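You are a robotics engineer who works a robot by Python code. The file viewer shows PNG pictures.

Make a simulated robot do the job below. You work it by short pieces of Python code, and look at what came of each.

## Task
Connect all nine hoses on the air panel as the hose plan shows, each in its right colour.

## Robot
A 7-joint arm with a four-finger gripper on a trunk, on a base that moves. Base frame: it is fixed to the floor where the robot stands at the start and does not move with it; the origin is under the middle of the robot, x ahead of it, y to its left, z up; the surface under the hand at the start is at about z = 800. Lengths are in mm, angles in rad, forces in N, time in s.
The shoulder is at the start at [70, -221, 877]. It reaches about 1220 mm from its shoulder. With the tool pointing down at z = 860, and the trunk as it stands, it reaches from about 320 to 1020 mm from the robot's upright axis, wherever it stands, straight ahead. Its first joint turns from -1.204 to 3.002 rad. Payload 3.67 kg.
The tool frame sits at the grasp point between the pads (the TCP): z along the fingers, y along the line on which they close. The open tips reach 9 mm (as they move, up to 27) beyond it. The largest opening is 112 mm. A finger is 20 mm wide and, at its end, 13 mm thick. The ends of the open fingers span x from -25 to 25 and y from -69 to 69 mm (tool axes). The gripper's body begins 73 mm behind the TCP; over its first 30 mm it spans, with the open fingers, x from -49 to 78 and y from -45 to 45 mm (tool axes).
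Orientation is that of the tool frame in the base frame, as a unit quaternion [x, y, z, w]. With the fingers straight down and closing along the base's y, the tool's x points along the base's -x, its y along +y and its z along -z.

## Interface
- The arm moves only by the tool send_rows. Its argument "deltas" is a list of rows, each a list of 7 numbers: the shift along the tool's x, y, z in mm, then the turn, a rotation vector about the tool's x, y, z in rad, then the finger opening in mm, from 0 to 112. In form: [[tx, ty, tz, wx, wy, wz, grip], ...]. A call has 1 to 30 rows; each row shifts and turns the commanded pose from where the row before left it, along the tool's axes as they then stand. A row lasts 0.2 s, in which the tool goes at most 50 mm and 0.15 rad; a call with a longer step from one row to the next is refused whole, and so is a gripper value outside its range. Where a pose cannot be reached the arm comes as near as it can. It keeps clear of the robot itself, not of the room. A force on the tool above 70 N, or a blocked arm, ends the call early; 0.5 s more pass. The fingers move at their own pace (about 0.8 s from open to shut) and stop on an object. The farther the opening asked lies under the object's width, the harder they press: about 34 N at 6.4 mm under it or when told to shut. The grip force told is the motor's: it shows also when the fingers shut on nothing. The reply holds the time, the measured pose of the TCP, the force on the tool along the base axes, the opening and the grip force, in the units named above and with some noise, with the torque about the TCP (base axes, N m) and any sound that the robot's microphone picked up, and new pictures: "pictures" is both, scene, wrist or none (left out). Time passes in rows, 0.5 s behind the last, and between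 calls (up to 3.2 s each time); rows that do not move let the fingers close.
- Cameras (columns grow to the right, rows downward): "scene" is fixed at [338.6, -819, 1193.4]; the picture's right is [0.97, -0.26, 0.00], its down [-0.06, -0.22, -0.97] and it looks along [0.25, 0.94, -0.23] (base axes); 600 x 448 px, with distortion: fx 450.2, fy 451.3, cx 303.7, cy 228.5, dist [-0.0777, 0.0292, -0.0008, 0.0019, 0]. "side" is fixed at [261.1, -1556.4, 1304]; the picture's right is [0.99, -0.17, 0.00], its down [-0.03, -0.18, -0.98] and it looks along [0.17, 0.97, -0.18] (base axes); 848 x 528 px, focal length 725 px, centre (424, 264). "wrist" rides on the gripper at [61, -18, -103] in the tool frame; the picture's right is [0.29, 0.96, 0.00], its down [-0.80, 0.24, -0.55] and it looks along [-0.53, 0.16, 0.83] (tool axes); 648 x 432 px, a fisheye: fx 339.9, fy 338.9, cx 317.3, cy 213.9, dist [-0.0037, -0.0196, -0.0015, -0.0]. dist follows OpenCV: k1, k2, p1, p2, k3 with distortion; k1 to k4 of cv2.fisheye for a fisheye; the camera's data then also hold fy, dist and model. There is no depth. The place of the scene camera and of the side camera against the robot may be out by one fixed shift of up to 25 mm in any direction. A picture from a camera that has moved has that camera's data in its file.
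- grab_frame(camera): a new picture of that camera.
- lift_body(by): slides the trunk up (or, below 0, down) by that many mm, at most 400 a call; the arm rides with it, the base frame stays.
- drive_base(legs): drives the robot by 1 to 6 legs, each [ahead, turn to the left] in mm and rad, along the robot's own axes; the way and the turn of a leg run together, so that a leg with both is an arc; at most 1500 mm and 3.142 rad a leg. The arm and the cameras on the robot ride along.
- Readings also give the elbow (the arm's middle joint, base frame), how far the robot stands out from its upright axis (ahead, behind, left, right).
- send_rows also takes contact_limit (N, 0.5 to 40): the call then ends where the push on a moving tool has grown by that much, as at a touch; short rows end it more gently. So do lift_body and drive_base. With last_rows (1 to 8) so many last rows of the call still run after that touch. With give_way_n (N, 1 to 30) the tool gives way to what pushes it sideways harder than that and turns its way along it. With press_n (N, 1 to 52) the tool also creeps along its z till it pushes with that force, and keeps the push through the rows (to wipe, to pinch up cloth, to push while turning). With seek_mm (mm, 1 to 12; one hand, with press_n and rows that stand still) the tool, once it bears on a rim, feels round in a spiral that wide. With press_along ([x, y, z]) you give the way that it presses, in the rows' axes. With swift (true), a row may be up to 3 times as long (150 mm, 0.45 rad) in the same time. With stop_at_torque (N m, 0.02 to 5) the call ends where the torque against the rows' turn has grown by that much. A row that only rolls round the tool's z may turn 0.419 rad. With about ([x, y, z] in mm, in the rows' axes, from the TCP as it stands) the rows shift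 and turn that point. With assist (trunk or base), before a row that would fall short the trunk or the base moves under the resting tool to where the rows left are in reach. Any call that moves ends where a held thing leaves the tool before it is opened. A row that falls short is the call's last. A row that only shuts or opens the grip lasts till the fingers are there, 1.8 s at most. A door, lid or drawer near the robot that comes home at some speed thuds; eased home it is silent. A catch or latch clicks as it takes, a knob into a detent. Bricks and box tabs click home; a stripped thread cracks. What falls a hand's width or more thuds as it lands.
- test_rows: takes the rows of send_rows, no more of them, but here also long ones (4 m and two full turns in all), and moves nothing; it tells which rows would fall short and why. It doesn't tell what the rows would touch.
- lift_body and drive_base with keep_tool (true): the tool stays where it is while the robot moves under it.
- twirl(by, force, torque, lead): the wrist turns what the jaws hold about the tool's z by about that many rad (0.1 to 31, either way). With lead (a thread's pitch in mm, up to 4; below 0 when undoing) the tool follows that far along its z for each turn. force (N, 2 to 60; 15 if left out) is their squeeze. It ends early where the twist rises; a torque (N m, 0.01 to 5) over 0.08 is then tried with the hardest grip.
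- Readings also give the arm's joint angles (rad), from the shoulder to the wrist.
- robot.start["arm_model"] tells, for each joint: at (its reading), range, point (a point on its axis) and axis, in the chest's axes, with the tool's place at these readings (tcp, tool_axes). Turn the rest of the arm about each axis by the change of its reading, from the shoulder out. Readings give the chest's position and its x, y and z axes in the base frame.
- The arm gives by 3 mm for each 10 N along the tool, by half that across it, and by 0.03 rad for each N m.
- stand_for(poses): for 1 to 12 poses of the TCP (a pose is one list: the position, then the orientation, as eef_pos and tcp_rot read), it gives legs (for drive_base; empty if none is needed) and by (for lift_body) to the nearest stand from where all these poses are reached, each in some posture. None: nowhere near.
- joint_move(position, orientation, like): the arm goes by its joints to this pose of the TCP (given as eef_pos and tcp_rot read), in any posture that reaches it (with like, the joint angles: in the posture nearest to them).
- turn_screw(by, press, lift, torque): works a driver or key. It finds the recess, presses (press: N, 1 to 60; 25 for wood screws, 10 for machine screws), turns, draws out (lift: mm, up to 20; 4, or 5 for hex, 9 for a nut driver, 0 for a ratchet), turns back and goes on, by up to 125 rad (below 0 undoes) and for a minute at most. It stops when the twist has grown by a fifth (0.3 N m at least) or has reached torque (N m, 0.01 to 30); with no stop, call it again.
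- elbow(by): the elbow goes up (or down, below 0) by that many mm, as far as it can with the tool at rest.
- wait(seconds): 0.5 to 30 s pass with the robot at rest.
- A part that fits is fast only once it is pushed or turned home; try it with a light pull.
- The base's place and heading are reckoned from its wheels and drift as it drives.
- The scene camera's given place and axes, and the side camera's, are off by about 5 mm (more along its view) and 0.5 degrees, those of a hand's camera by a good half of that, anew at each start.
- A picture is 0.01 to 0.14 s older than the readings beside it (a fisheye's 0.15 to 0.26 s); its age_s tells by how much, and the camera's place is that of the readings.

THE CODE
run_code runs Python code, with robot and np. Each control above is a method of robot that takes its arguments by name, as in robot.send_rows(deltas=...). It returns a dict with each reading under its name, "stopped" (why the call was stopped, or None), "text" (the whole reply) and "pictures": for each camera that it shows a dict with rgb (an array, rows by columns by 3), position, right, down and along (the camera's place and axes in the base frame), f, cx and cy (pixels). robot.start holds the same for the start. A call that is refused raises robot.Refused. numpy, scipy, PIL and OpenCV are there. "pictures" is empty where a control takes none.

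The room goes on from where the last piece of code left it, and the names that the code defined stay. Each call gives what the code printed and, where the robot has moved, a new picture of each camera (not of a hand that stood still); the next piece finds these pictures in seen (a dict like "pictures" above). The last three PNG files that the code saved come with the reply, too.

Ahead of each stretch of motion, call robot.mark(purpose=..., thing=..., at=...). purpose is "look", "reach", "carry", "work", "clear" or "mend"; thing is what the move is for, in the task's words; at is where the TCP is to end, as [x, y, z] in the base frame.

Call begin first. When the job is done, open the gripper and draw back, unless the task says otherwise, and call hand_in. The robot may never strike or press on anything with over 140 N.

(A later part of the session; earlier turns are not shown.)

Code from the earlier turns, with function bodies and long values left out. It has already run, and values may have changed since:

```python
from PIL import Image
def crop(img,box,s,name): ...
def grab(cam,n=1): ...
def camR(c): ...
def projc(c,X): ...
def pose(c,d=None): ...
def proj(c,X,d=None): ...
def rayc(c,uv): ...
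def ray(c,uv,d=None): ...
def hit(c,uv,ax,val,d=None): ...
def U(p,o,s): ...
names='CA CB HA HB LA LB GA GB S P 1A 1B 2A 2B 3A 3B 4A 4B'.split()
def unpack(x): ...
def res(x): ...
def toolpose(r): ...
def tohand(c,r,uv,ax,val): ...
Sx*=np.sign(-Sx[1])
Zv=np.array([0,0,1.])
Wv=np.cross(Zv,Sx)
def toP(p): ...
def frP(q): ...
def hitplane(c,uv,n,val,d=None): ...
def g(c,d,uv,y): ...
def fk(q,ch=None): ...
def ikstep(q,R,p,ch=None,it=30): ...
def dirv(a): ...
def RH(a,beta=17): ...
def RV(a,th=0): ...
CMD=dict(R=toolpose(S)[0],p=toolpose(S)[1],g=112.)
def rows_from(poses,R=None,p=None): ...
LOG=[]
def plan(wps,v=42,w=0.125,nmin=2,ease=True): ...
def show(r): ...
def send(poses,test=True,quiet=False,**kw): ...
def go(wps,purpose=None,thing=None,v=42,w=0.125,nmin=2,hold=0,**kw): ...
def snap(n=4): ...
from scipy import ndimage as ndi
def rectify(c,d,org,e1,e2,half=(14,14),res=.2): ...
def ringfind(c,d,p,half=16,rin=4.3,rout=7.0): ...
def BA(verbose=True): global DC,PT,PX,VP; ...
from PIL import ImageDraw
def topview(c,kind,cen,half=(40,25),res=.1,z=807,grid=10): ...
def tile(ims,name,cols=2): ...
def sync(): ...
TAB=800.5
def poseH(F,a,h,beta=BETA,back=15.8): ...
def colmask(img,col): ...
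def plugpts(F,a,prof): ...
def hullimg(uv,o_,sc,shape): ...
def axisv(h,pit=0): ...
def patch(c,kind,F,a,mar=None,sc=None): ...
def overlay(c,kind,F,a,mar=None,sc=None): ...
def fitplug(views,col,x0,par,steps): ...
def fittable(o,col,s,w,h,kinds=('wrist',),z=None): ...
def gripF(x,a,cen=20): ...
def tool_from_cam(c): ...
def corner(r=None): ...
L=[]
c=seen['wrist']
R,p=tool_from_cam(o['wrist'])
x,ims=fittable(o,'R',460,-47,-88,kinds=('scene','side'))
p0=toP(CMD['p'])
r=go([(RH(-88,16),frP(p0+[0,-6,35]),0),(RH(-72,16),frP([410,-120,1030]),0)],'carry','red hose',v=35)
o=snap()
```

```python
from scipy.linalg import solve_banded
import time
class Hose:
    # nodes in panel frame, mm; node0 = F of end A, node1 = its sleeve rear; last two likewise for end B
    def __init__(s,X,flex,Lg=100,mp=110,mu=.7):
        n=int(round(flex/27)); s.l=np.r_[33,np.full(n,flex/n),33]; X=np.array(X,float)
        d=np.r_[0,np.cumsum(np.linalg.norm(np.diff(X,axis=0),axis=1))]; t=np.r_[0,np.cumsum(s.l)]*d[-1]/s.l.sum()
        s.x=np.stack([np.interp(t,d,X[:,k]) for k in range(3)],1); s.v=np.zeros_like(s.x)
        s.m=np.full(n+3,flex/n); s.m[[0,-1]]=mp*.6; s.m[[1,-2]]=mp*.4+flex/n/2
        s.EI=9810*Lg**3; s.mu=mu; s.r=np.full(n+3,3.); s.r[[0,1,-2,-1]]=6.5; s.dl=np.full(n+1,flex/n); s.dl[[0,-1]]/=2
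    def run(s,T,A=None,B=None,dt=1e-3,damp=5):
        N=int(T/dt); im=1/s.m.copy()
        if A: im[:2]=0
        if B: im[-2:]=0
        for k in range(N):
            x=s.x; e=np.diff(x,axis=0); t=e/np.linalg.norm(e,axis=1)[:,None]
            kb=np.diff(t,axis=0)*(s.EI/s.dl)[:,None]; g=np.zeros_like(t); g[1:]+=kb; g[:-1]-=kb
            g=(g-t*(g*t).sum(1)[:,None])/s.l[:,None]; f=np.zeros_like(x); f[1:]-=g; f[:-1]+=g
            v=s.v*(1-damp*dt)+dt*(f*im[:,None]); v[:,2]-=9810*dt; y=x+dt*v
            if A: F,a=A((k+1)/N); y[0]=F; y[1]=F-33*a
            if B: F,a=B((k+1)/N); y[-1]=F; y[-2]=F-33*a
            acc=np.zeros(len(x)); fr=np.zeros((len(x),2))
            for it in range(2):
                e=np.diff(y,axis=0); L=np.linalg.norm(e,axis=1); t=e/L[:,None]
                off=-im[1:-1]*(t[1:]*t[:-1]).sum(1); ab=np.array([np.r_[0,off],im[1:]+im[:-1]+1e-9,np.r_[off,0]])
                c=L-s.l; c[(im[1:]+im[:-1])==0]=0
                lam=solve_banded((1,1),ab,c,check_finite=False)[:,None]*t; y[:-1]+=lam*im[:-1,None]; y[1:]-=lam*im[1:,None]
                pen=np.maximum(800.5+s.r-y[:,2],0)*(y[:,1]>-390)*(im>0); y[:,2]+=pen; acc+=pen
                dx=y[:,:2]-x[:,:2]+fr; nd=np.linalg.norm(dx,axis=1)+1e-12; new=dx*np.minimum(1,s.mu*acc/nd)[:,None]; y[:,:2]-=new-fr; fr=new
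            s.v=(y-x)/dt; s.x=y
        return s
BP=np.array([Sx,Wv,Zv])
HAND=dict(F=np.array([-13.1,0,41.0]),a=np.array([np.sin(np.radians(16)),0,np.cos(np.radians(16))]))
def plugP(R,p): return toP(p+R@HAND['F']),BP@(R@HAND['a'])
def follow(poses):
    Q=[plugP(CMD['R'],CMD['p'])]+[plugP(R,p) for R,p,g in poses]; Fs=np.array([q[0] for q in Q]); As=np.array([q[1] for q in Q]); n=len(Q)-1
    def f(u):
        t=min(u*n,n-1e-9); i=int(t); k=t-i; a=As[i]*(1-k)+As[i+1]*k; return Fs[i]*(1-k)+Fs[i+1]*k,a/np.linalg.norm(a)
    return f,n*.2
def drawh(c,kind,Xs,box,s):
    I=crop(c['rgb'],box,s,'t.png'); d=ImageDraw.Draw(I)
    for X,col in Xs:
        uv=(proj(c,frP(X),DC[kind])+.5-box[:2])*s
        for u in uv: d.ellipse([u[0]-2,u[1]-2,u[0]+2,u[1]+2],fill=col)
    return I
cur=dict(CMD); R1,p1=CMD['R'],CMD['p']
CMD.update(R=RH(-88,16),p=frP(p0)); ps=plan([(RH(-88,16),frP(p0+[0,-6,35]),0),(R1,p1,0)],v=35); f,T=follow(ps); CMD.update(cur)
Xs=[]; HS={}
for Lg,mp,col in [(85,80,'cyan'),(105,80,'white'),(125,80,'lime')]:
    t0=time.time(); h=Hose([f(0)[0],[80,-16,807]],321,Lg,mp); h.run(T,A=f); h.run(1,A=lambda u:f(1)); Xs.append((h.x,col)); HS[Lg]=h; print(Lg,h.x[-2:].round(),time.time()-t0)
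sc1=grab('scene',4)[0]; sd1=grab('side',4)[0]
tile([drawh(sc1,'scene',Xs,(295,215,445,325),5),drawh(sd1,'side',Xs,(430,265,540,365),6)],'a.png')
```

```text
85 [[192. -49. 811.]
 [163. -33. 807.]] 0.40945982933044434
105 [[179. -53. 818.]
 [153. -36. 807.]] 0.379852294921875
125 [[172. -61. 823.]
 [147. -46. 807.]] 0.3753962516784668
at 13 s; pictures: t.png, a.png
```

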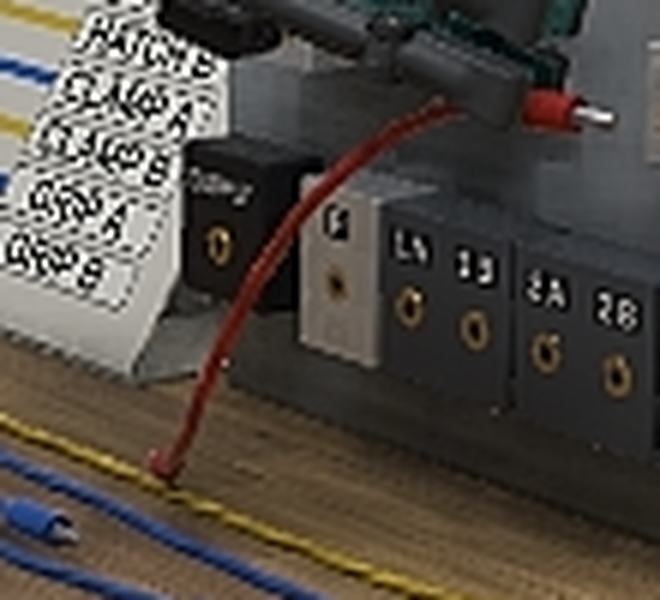

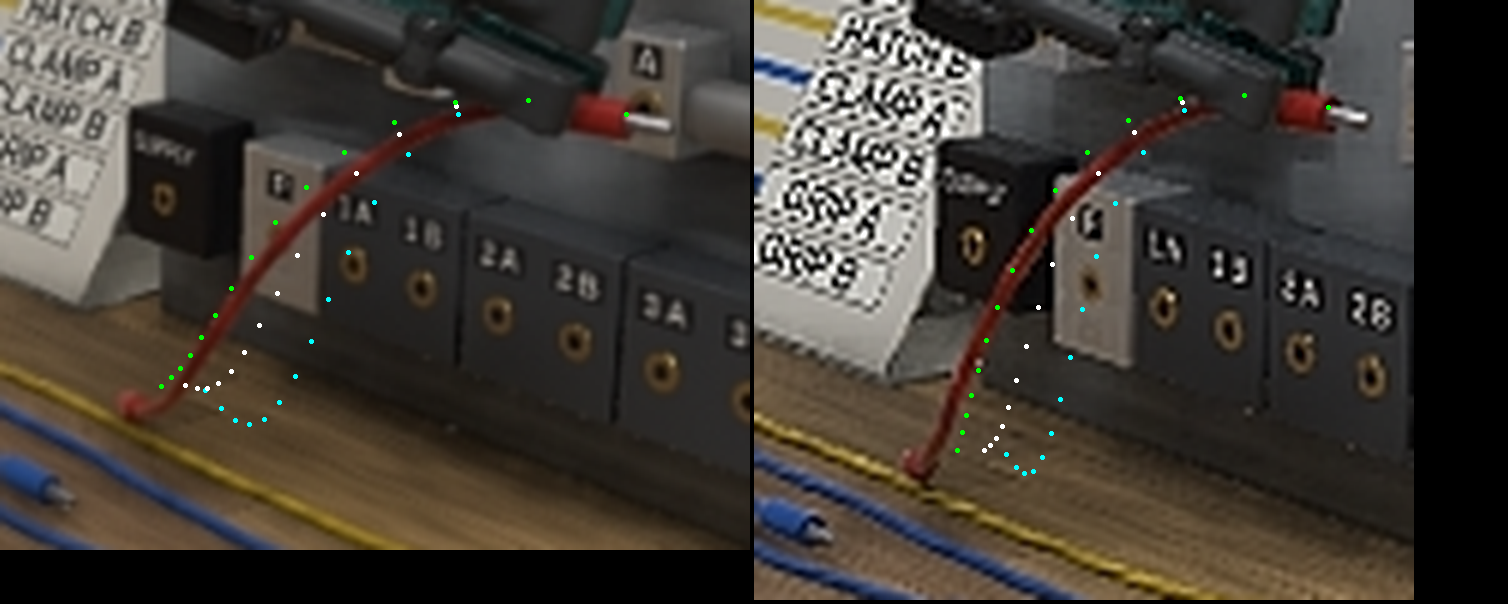

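```python
import copy
def tri(obsl):
    A=np.zeros((3,3)); b=np.zeros(3)
    for c,k,uv in obsl:
        t,v=ray(c,uv,DC[k]); v=v[0]; M=np.eye(3)-np.outer(v,v); A+=M; b+=M@t
    return np.linalg.solve(A,b)
print('end',toP(hit(sc1,U((130,404),(295,215),5),2,807,DC['scene'])),toP(hit(sd1,U((915-754,462),(430,265),6),2,807,DC['side'])))
m,_=colmask(sc1['rgb'],'R'); dt1=ndi.distance_transform_edt(m<.5); m,_=colmask(sd1['rgb'],'R'); dt2=ndi.distance_transform_edt(m<.5)
R_=[]
for Lg in (95,105,115,130):
  for mp in (30,70,130):
    for mu in (.2,.4):
        h=Hose([f(0)[0],[80,-16,807]],321,Lg,mp,mu); h.run(T,A=f); h.run(1,A=lambda u:f(1)); e=0
        for c,k,dt_ in ((sc1,'scene',dt1),(sd1,'side',dt2)):
            uv=proj(c,frP(h.x[2:]),DC[k]); e+=ndi.map_coordinates(dt_,uv[:,::-1].T,order=1).mean()
        R_.append((round(e,2),Lg,mp,mu,h.x[-1].round(),h))
for x_ in sorted(R_,key=lambda a:a[0])[:8]: print(x_[:5])
```

```text
end [[154.42 -70.21 807.  ]] [[151.62 -69.61 807.  ]]
(np.float64(2.68), 115, 70, 0.2, array([147., -57., 807.]))
(np.float64(2.97), 115, 30, 0.2, array([144., -66., 807.]))
(np.float64(3.19), 115, 30, 0.4, array([149., -49., 807.]))
(np.float64(3.56), 115, 70, 0.4, array([149., -46., 807.]))
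(np.float64(3.72), 115, 130, 0.2, array([150., -48., 807.]))
(np.float64(4.65), 115, 130, 0.4, array([151., -41., 807.]))
(np.float64(4.8), 130, 130, 0.4, array([146., -50., 807.]))
(np.float64(6.29), 105, 30, 0.2, array([153., -52., 807.]))
at 13 s; pictures: none, as the robot has not moved
```

```python
hR=[x_ for x_ in R_ if x_[1:4]==(115,70,.2)][0][5]
def poseF(F,R): return R,frP(F)-R@HAND['F']
def PH(s,w,z,a,g=0,beta=16): return poseF([s,w,z],RH(a,beta))+(g,)
def plotXs(sets,name='a.png',base=None):
    I=Image.new('RGB',(1500,1150),'white'); d=ImageDraw.Draw(I); k=1.5
    P1=lambda X:[((x[0]+400)*k,(40-x[1])*k) for x in X]; P2=lambda X:[((x[0]+400)*k,1140-(x[2]-800)*k) for x in X]
    for s in range(-400,600,100): d.line(P1([(s,0),(s,-390)]),fill=(225,225,225)); d.text(P1([(s,20)])[0],str(s),fill='black')
    for w in (0,-100,-200,-300,-390): d.line(P1([(-400,w),(600,w)]),fill=(225,225,225))
    for hn_ in (base if base is not None else ['Y1','B1','B2','B3','Y2','Y3','B4','Y4']):
        d.line(P1([toP(PT[hn_+'l']),toP(PT[hn_+'r'])]),fill=(230,220,140) if hn_[0]=='Y' else (160,180,240),width=6)
    for n in names:
        q=toP(PT[n]); u=P2([q])[0]; d.ellipse([u[0]-8,u[1]-8,u[0]+8,u[1]+8],outline='black'); d.text((u[0]+8,u[1]-18),n,fill='black')
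    for X,col in sets:
        for P_ in (P1,P2): d.line(P_(X),fill=col,width=3); d.line(P_(X[-2:]),fill=col,width=12)
    I.save(name)
def simpath(h,wps,mu,v=42,rest=3):
    h=copy.deepcopy(h); h.mu=mu; f,T=follow(plan(wps,v=v)); h.run(T,A=f); h.run(rest,A=lambda u:f(1)); return h
sets=[]
cand={'red':[PH(200,-130,1080,-55),PH(0,-120,1020,-45),PH(40,-85,900,-25),PH(92,-45,875,0),PH(92,0,875,0)],
'green':[PH(150,-130,1000,-50),PH(92,-45,875,0),PH(92,0,875,0)],
'blue':[PH(250,-110,1060,-72),PH(50,-90,960,-65),PH(60,-65,890,-35),PH(92,-45,875,0),PH(92,0,875,0)]}
for col,wps in cand.items():
    for mu in (.2,.4,.8):
        h=simpath(hR,wps,mu); sets.append((h.x,col)); print(col,mu,h.x[-1].round(),h.x[-2].round())
plotXs(sets)
```

```text
red 0.2 [ 226. -342.  808.] [ 208. -314.  807.]
red 0.4 [-151. -233.  809.] [-119. -223.  807.]
red 0.8 [-125. -183.  809.] [ -93. -189.  807.]
green 0.2 [-161. -218.  809.] [-129. -210.  807.]
green 0.4 [110. -36. 810.] [108. -69. 807.]
green 0.8 [131. -51. 810.] [128. -84. 807.]
blue 0.2 [-147. -244.  809.] [-116. -231.  807.]
blue 0.4 [-171.  -26.  809.] [-145.  -45.  807.]
blue 0.8 [ 91.   1. 809.] [ 73. -27. 807.]
at 13 s; pictures: a.png
```

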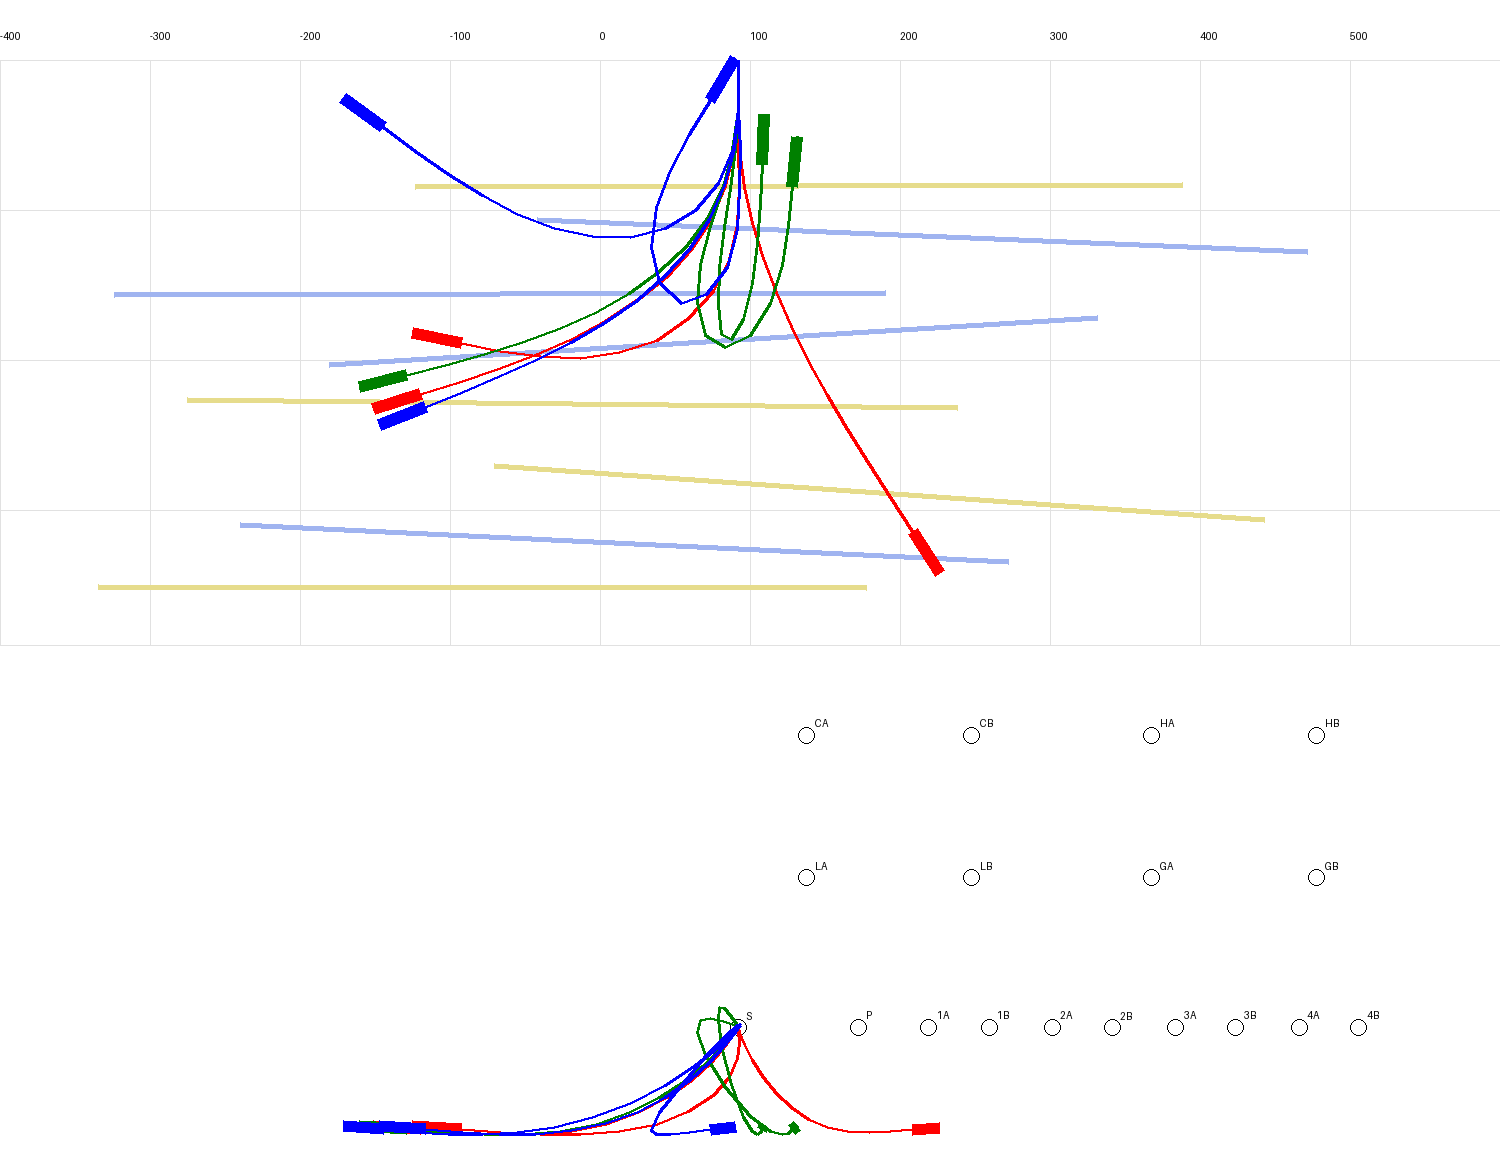

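```python
sets=[]
cand={'red':[PH(300,-100,1085,-72),PH(-10,-65,1070,-68),PH(-20,-55,960,-62),PH(55,-48,885,-28),PH(92,-45,875,0)],
'green':[PH(300,-100,1085,-72),PH(20,-65,1070,-72),PH(0,-55,950,-68),PH(55,-48,885,-30),PH(92,-45,875,0)],
'blue':[PH(300,-100,1085,-70),PH(-20,-55,1060,-60),PH(-10,-45,940,-55),PH(60,-45,885,-25),PH(92,-45,875,0)]}
for col,wps in cand.items():
    print(robot.test_rows(deltas=rows_from([w_ for w_ in wps]))['text'], len(plan(wps)))
    for mu in (.2,.4,.8):
        h=simpath(hR,wps,mu,rest=1); h.run(2,A=lambda u:(np.array([92,-45+45*min(1,2*u),875]),np.array([0,1.,0]))); sets.append((h.x,col)); print(col,mu,h.x[-1].round(),h.x[-2].round())
plotXs(sets)
```

```text
would fall short: row 2, 3 (row 2: the arm would meet the robot's body; short by 44.0 mm and 0.017 rad; another posture of the arm reaches the last pose; with assist the robot looks for a place from which the rows are in reach) 25
red 0.2 [ 104. -375.  808.] [ 102. -342.  807.]
red 0.4 [-193. -126.  809.] [-161. -130.  807.]
red 0.8 [-115.  -51.  809.] [-94. -76. 807.]
would fall short: row 2, 3, 4 (row 2: the arm would meet the robot's body; short by 45.0 mm and 0.0 rad; another posture of the arm reaches the last pose; with assist the robot looks for a place from which the rows are in reach) 25
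green 0.2 [ 135. -372.  808.] [ 129. -340.  807.]
green 0.4 [-188.  -85.  809.] [-157.  -97.  807.]
green 0.8 [-75. -12. 809.] [-63. -43. 807.]
would fall short: row 2, 3 (row 2: the arm would meet the robot's body; short by 22.0 mm and 0.017 rad; another posture of the arm reaches the last pose; with assist the robot looks for a place from which the rows are in reach) 24
blue 0.2 [  83. -375.  808.] [  84. -342.  807.]
blue 0.4 [-191. -146.  809.] [-158. -147.  807.]
blue 0.8 [-112.  -63.  809.] [-90. -87. 807.]
at 13 s; pictures: scene, wrist, side, a.png
```

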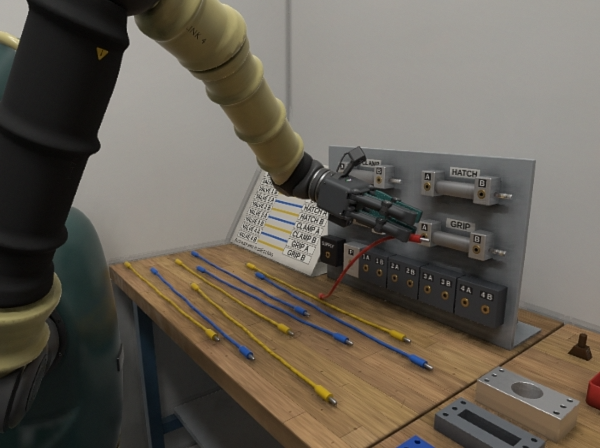

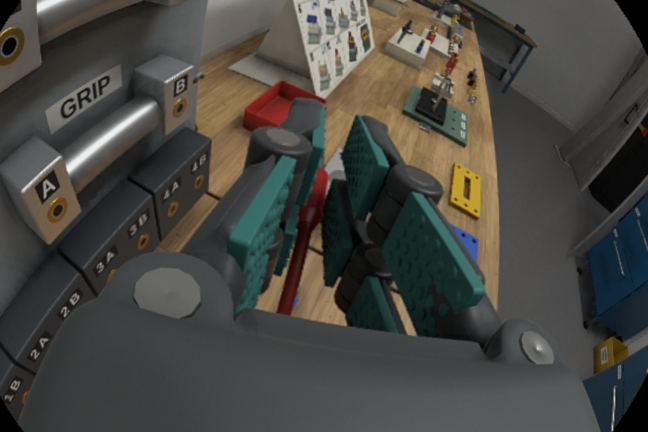

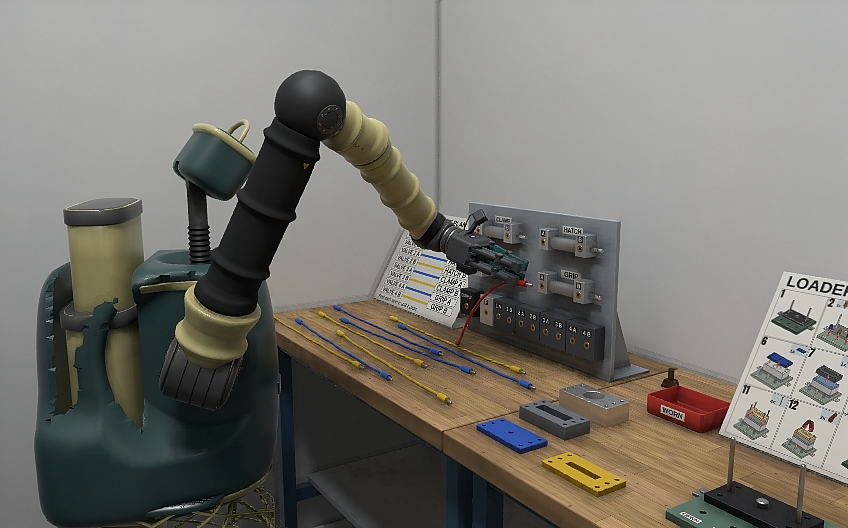

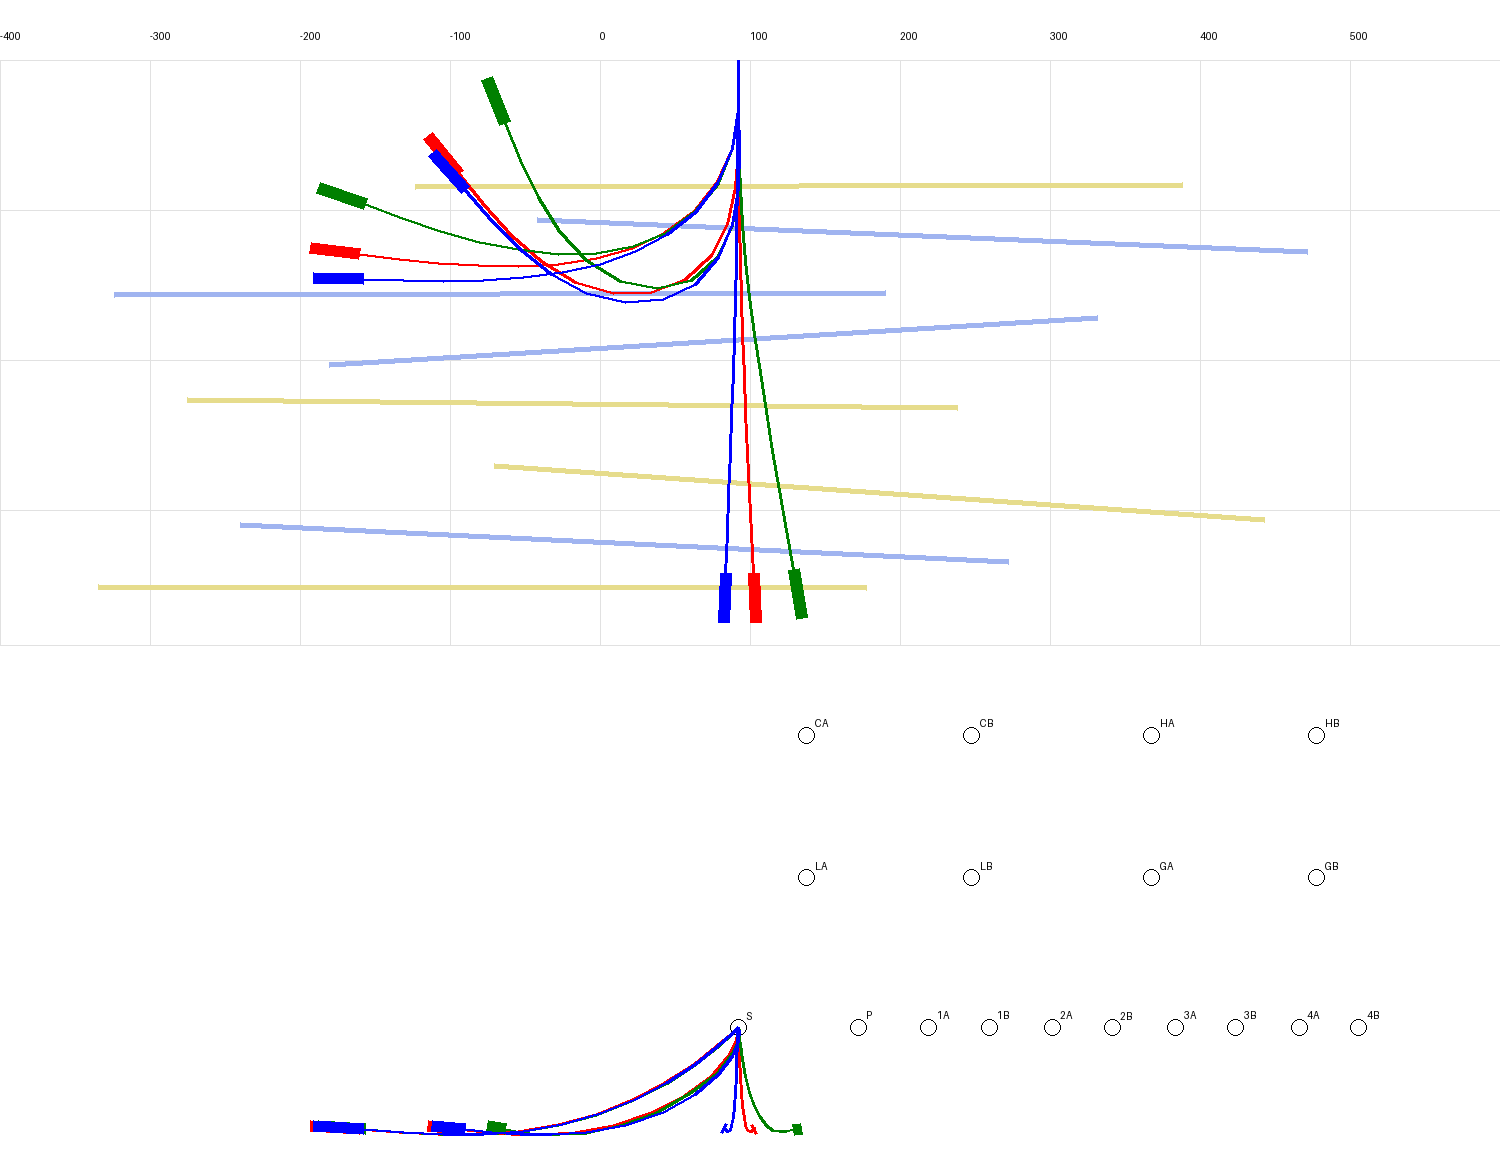

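```python
sets=[]
cand={'red':[PH(300,-100,1085,-68),PH(0,-45,1060,-52),PH(0,-40,945,-50),PH(60,-45,885,-25),PH(92,-45,875,0)],
'green':[PH(300,-100,1085,-70),PH(45,-55,1055,-62),PH(15,-50,945,-60),PH(60,-48,885,-30),PH(92,-45,875,0)],
'blue':[PH(300,-100,1085,-70,0,25),PH(10,-55,1040,-60,0,35),PH(0,-45,930,-57,0,30),PH(60,-45,885,-25,0,20),PH(92,-45,875,0)]}
for col,wps in cand.items():
    print(robot.test_rows(deltas=rows_from(plan(wps)))['text'], len(plan(wps)))
    for mu in (.3,.45,.8):
        h=simpath(hR,wps,mu,rest=1); h.run(2,A=lambda u:(np.array([92,-45+45*min(1,2*u),875]),np.array([0,1.,0]))); sets.append((h.x,col)); print(col,mu,h.x[-1].round(),h.x[-2].round())
plotXs(sets)
```

```text
every row is in reach 23
red 0.3 [ 181. -362.  808.] [ 170. -331.  807.]
red 0.45 [-195. -128.  809.] [-162. -131.  807.]
red 0.8 [-105.  -71.  809.] [-83. -95. 807.]
every row is in reach 23
green 0.3 [-187. -140.  809.] [-154. -143.  807.]
green 0.45 [-165.  -35.  809.] [-139.  -55.  807.]
green 0.8 [-18.   7. 809.] [-12. -26. 807.]
every row is in reach 24
blue 0.3 [-153. -240.  809.] [-122. -228.  807.]
blue 0.45 [-181. -187.  808.] [-149. -182.  807.]
blue 0.8 [-110.  -78.  809.] [ -87. -101.  807.]
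at 13 s; pictures: scene, wrist, side, a.png
```

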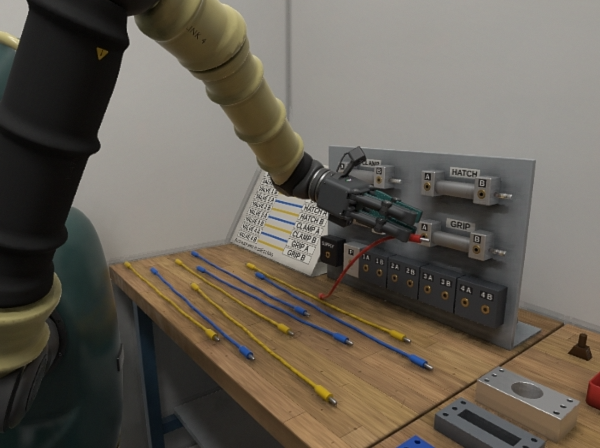

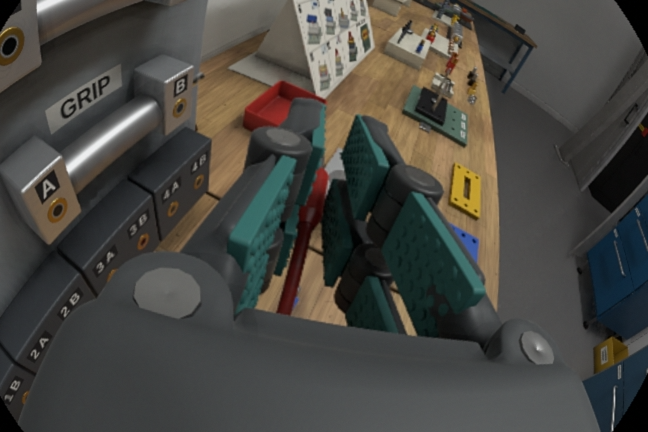

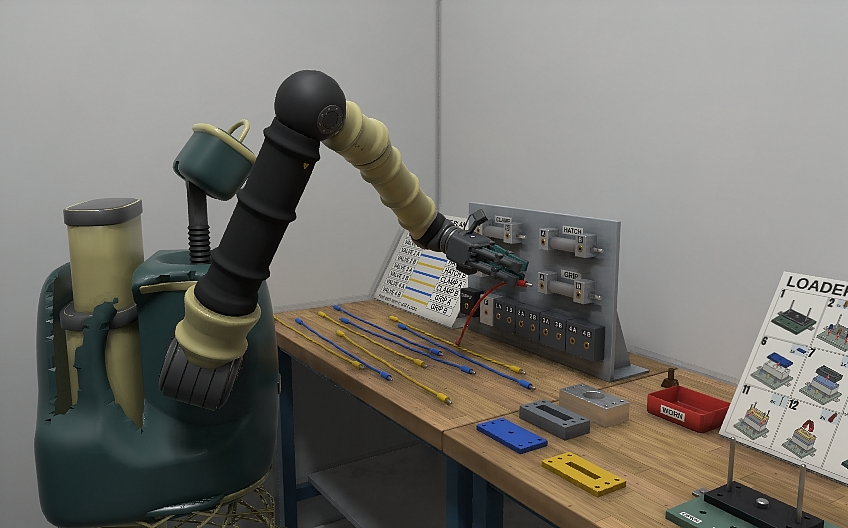

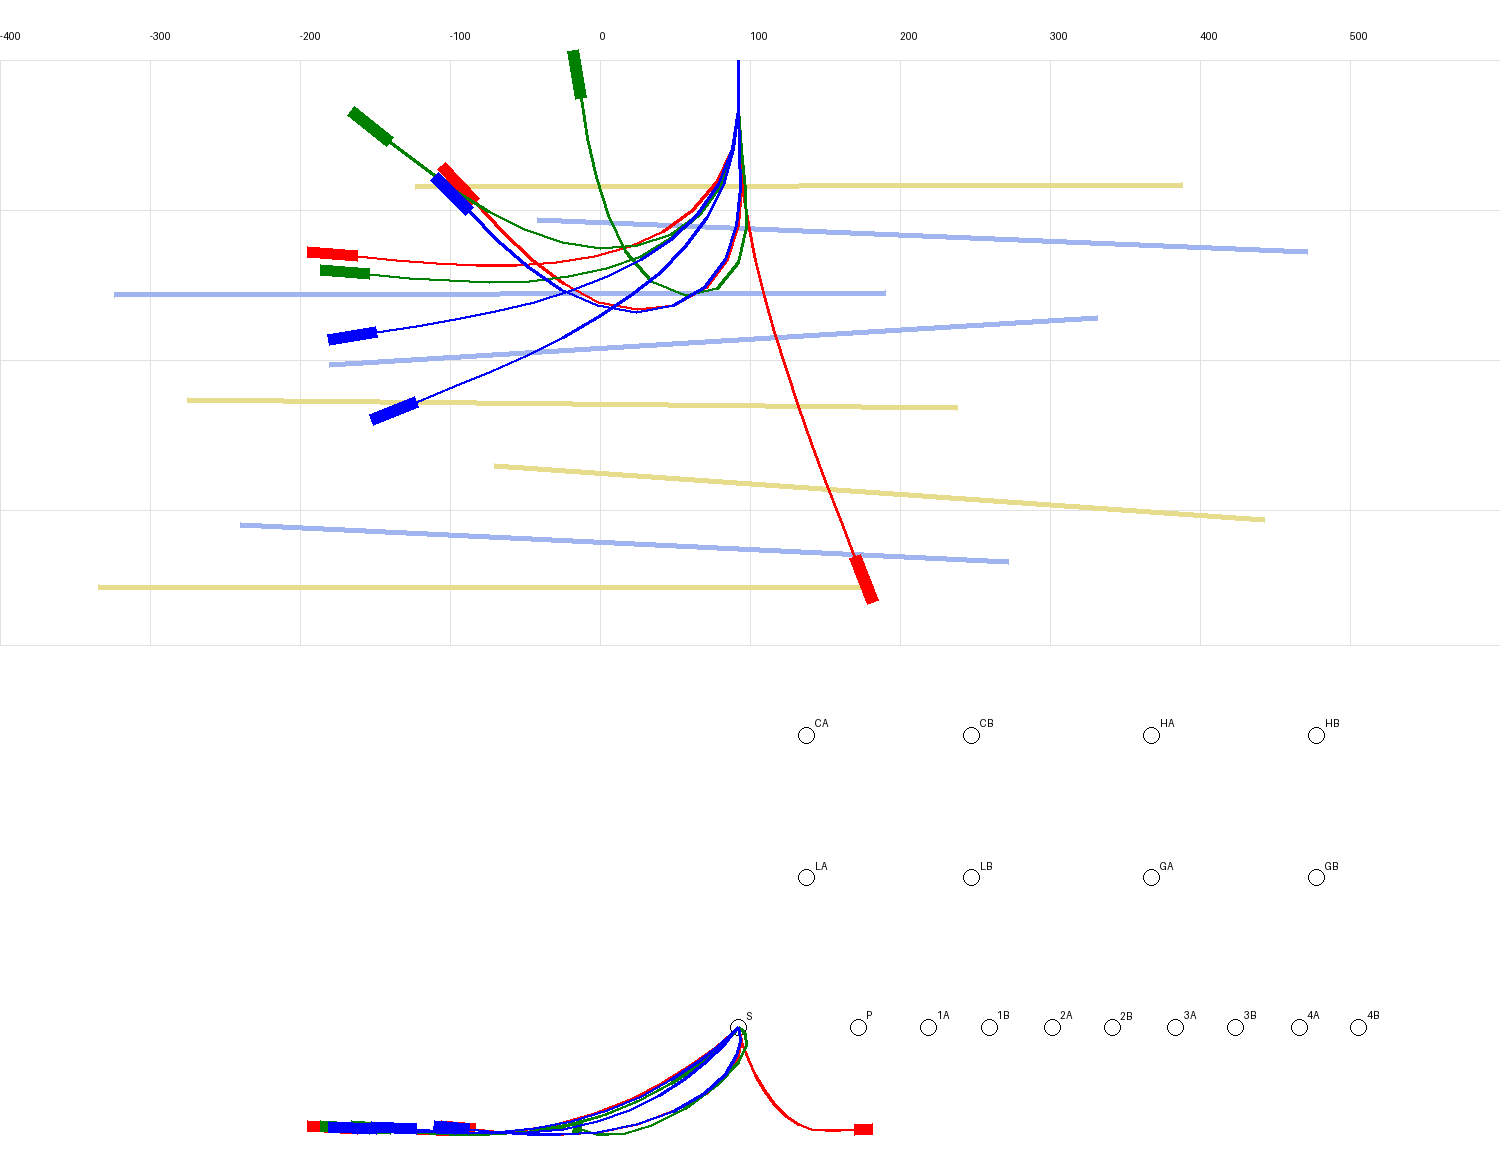

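```python
r=go([PH(300,-100,1090,-69),PH(15,-48,1065,-56),PH(3,-45,945,-55)],'carry','red hose',v=36)
o=snap()
crop(o['scene']['rgb'],(130,170,400,350),5,'a.png')
```

```text
P [-25.36 -66.42 970.6 ] err [ 0.96 -0.89  1.71] rot mrad [1. 3. 0.] F [ 0.84 -0.57 -0.5 ] gap 13.0 33.9 | q [ 2.43 -0.25  1.32  1.78 -1.68 -1.98 -0.82] stopped: None
   > joints allow a turn about the tool's z of: [3.84, -0.524]
at 18 s; pictures: scene, wrist, side, a.png
```

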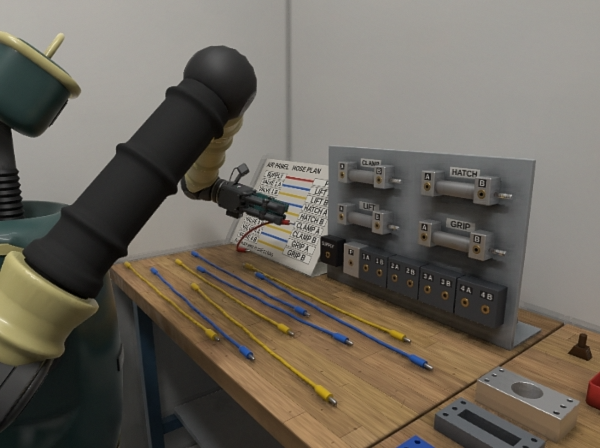

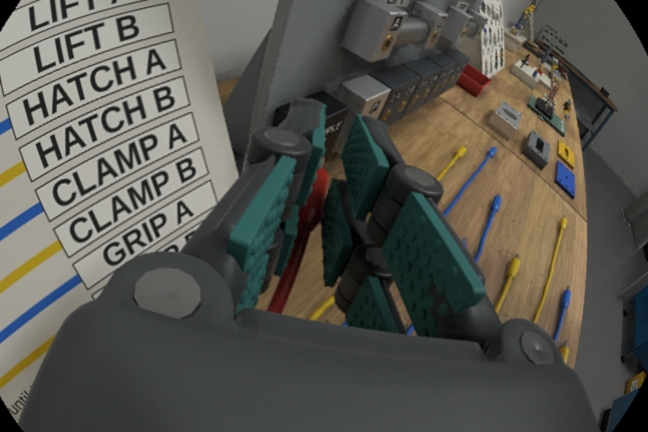

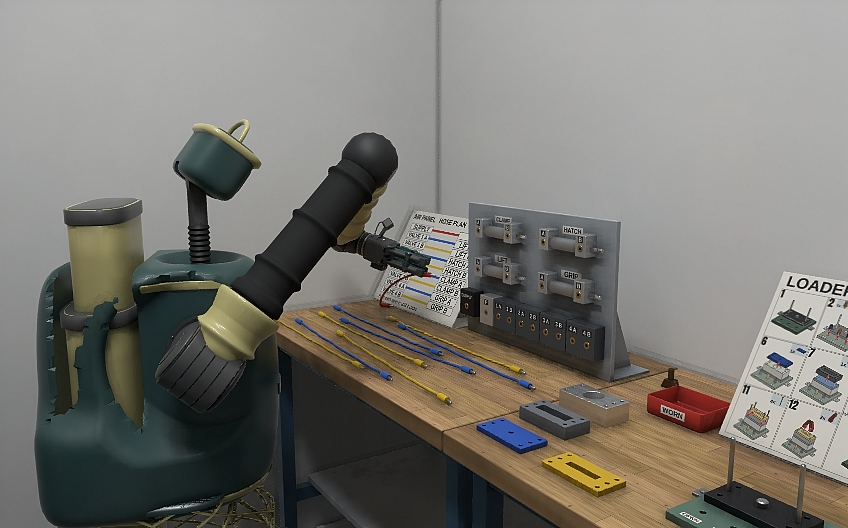

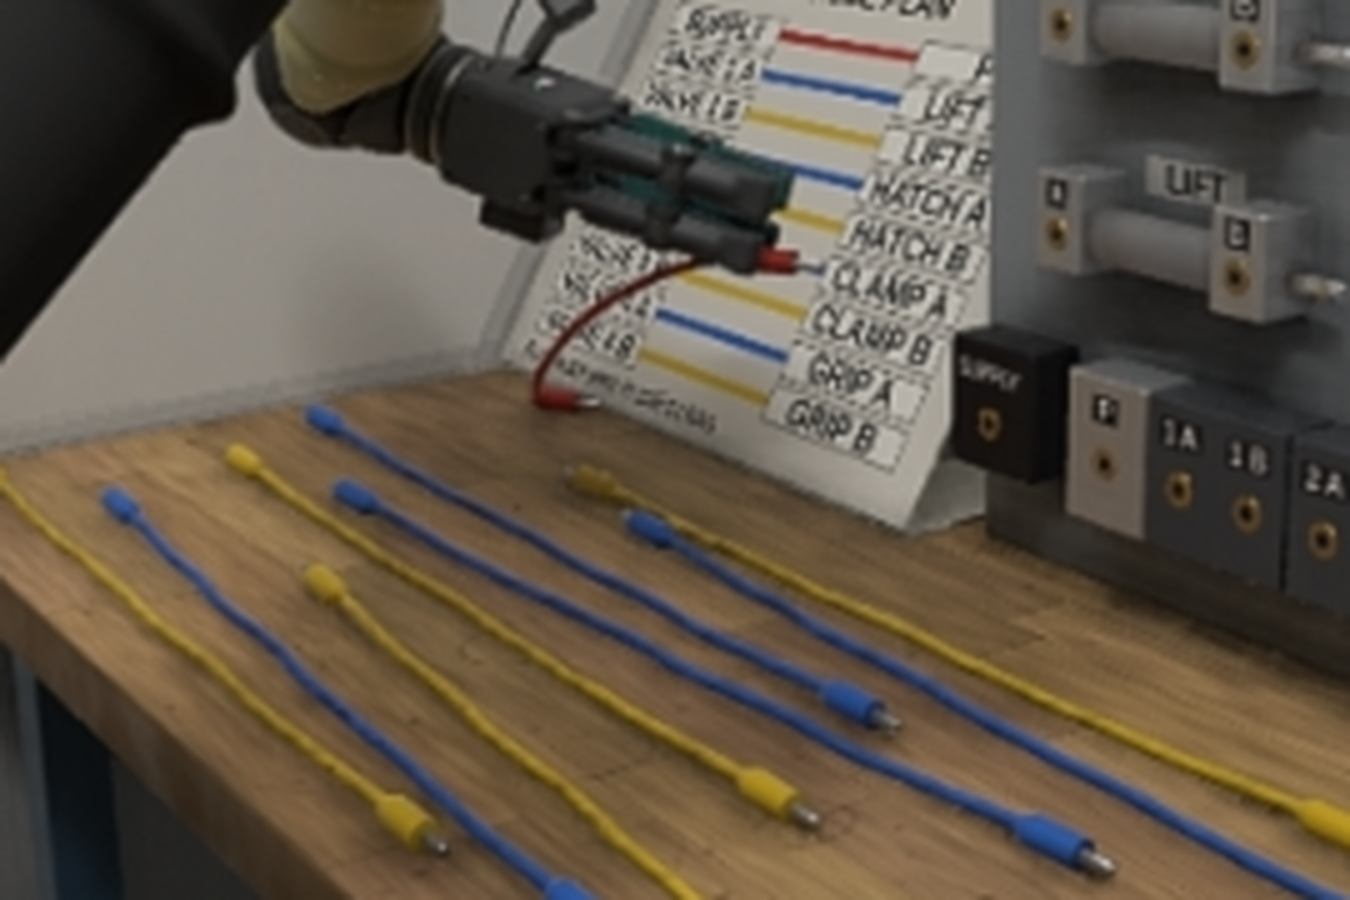

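```python
o=snap(6)
for p in [(545,398),(578,401),(598,404)]: print(toP(hit(o['scene'],U(p,(130,170),5),2,807,DC['scene'])))
tile([crop(o['scene']['rgb'],(225,205,305,275),10,'t.png'),crop(o['side']['rgb'],(370,255,450,325),10,'t.png')],'a.png')
topview(o['scene'],'scene',(-130,-100),(260,130),.4,804,50).save('b.png')
```

```text
[[-283.    -29.67  807.  ]]
[[-265.1   -17.04  807.  ]]
[[-252.15  -10.78  807.  ]]
at 18 s; pictures: t.png, a.png, b.png
```

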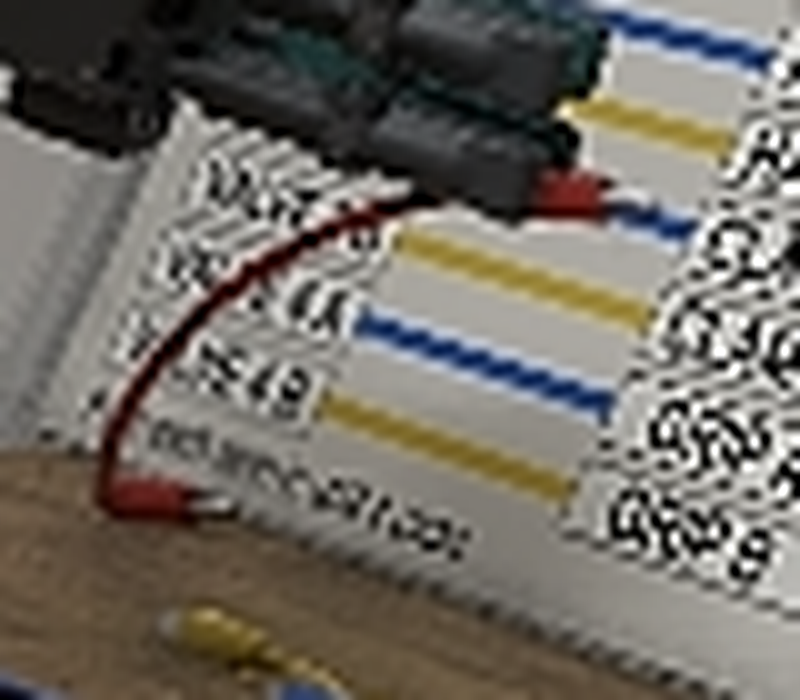

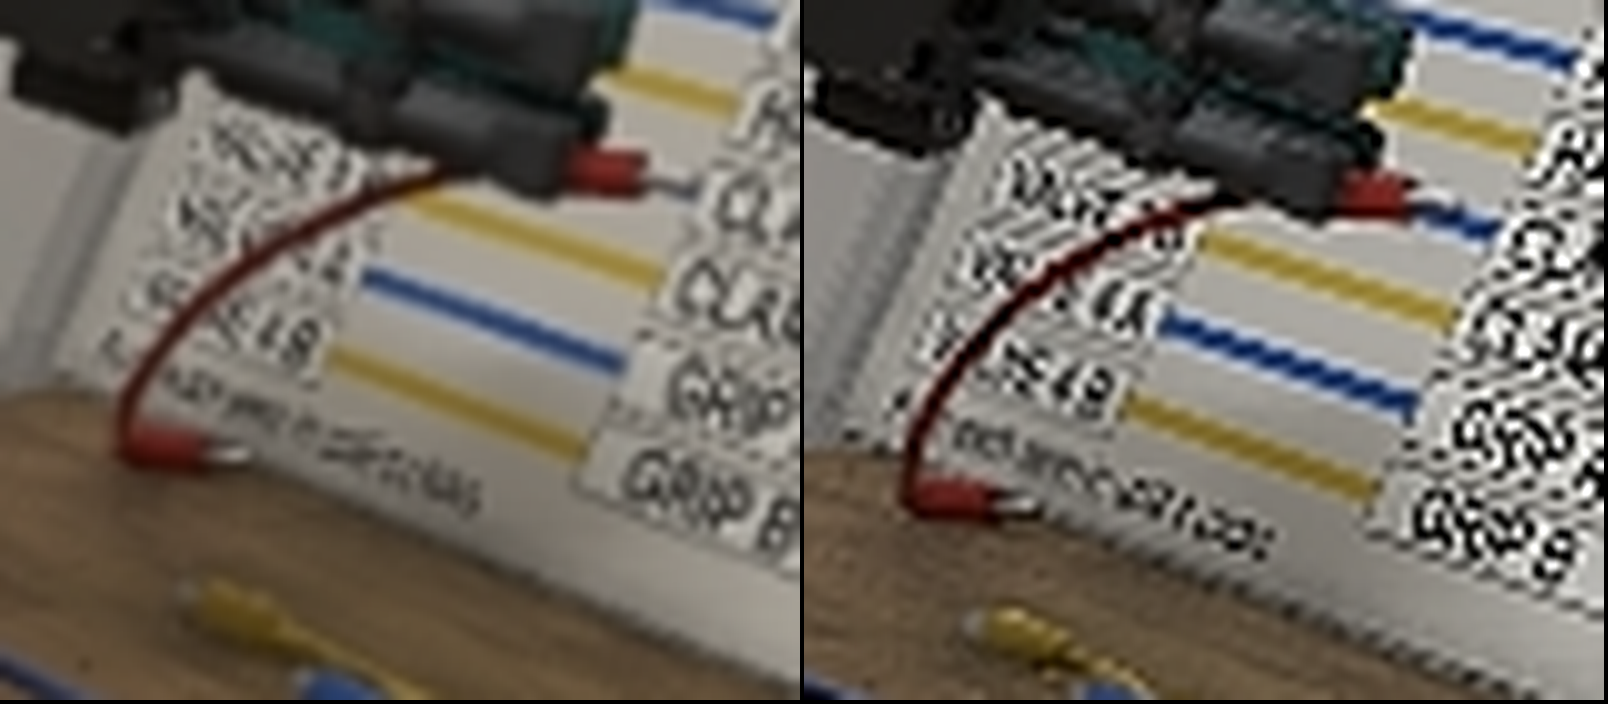

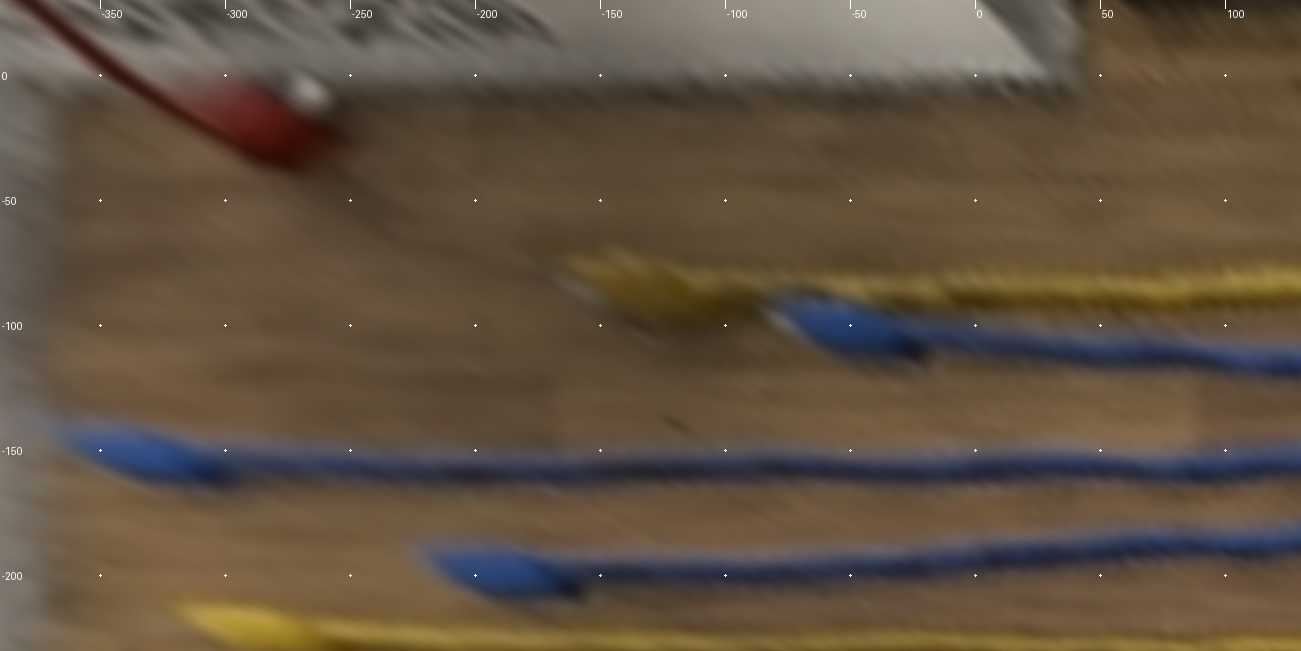

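```python
for a,b in [((165,452),(152,498)),((200,455),(186,503)),((235,455),(222,505))]:
    print(toP(tri([(o['scene'],'scene',U(a,(225,205),10)),(o['side'],'side',U(b,(370,255),10))])))
print(toP(tri([(o['scene'],'scene',U((605,170),(225,205),10)),(o['side'],'side',U((570,195),(370,255),10))])))
print(toP(tri([(o['scene'],'scene',U((232,603),(225,205),10)),(o['side'],'side',U((218,630),(370,255),10))])))
print(toP(o['scene']['position']),toP(o['side']['position']))
```

```text
[-243.93  -42.96  816.46]
[-243.13  -31.93  813.74]
[-243.31  -19.9   811.56]
[  6.21 -60.5  947.54]
[-132.82  -86.02  807.31]
[ 886.2  -682.59 1193.4 ] [ 1534.96 -1041.57  1304.  ]
at 18 s; pictures: none, as the robot has not moved
```

```python
r=go([PH(60,-85,895,-32),PH(92,-48,875,0)],'carry','red hose, to SUPPLY',v=30,w=.11)
o=snap(6)
tile([crop(o['scene']['rgb'],(215,185,365,305),6,'t.png'),crop(o['wrist']['rgb'],(200,40,440,280),3,'t.png')],'a.png')
```

```text
P [ 91.59 -85.67 900.4 ] err [-0.41 -1.86  1.51] rot mrad [-0. -0. -3.] F [0.59 1.38 0.1 ] gap 13.0 34.2 | q [ 2.46  0.23  1.06  2.4  -2.53 -1.2  -0.9 ] stopped: None
   > joints allow a turn about the tool's z of: [4.887, -2.793]
at 21 s; pictures: scene, wrist, side, t.png, a.png
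```

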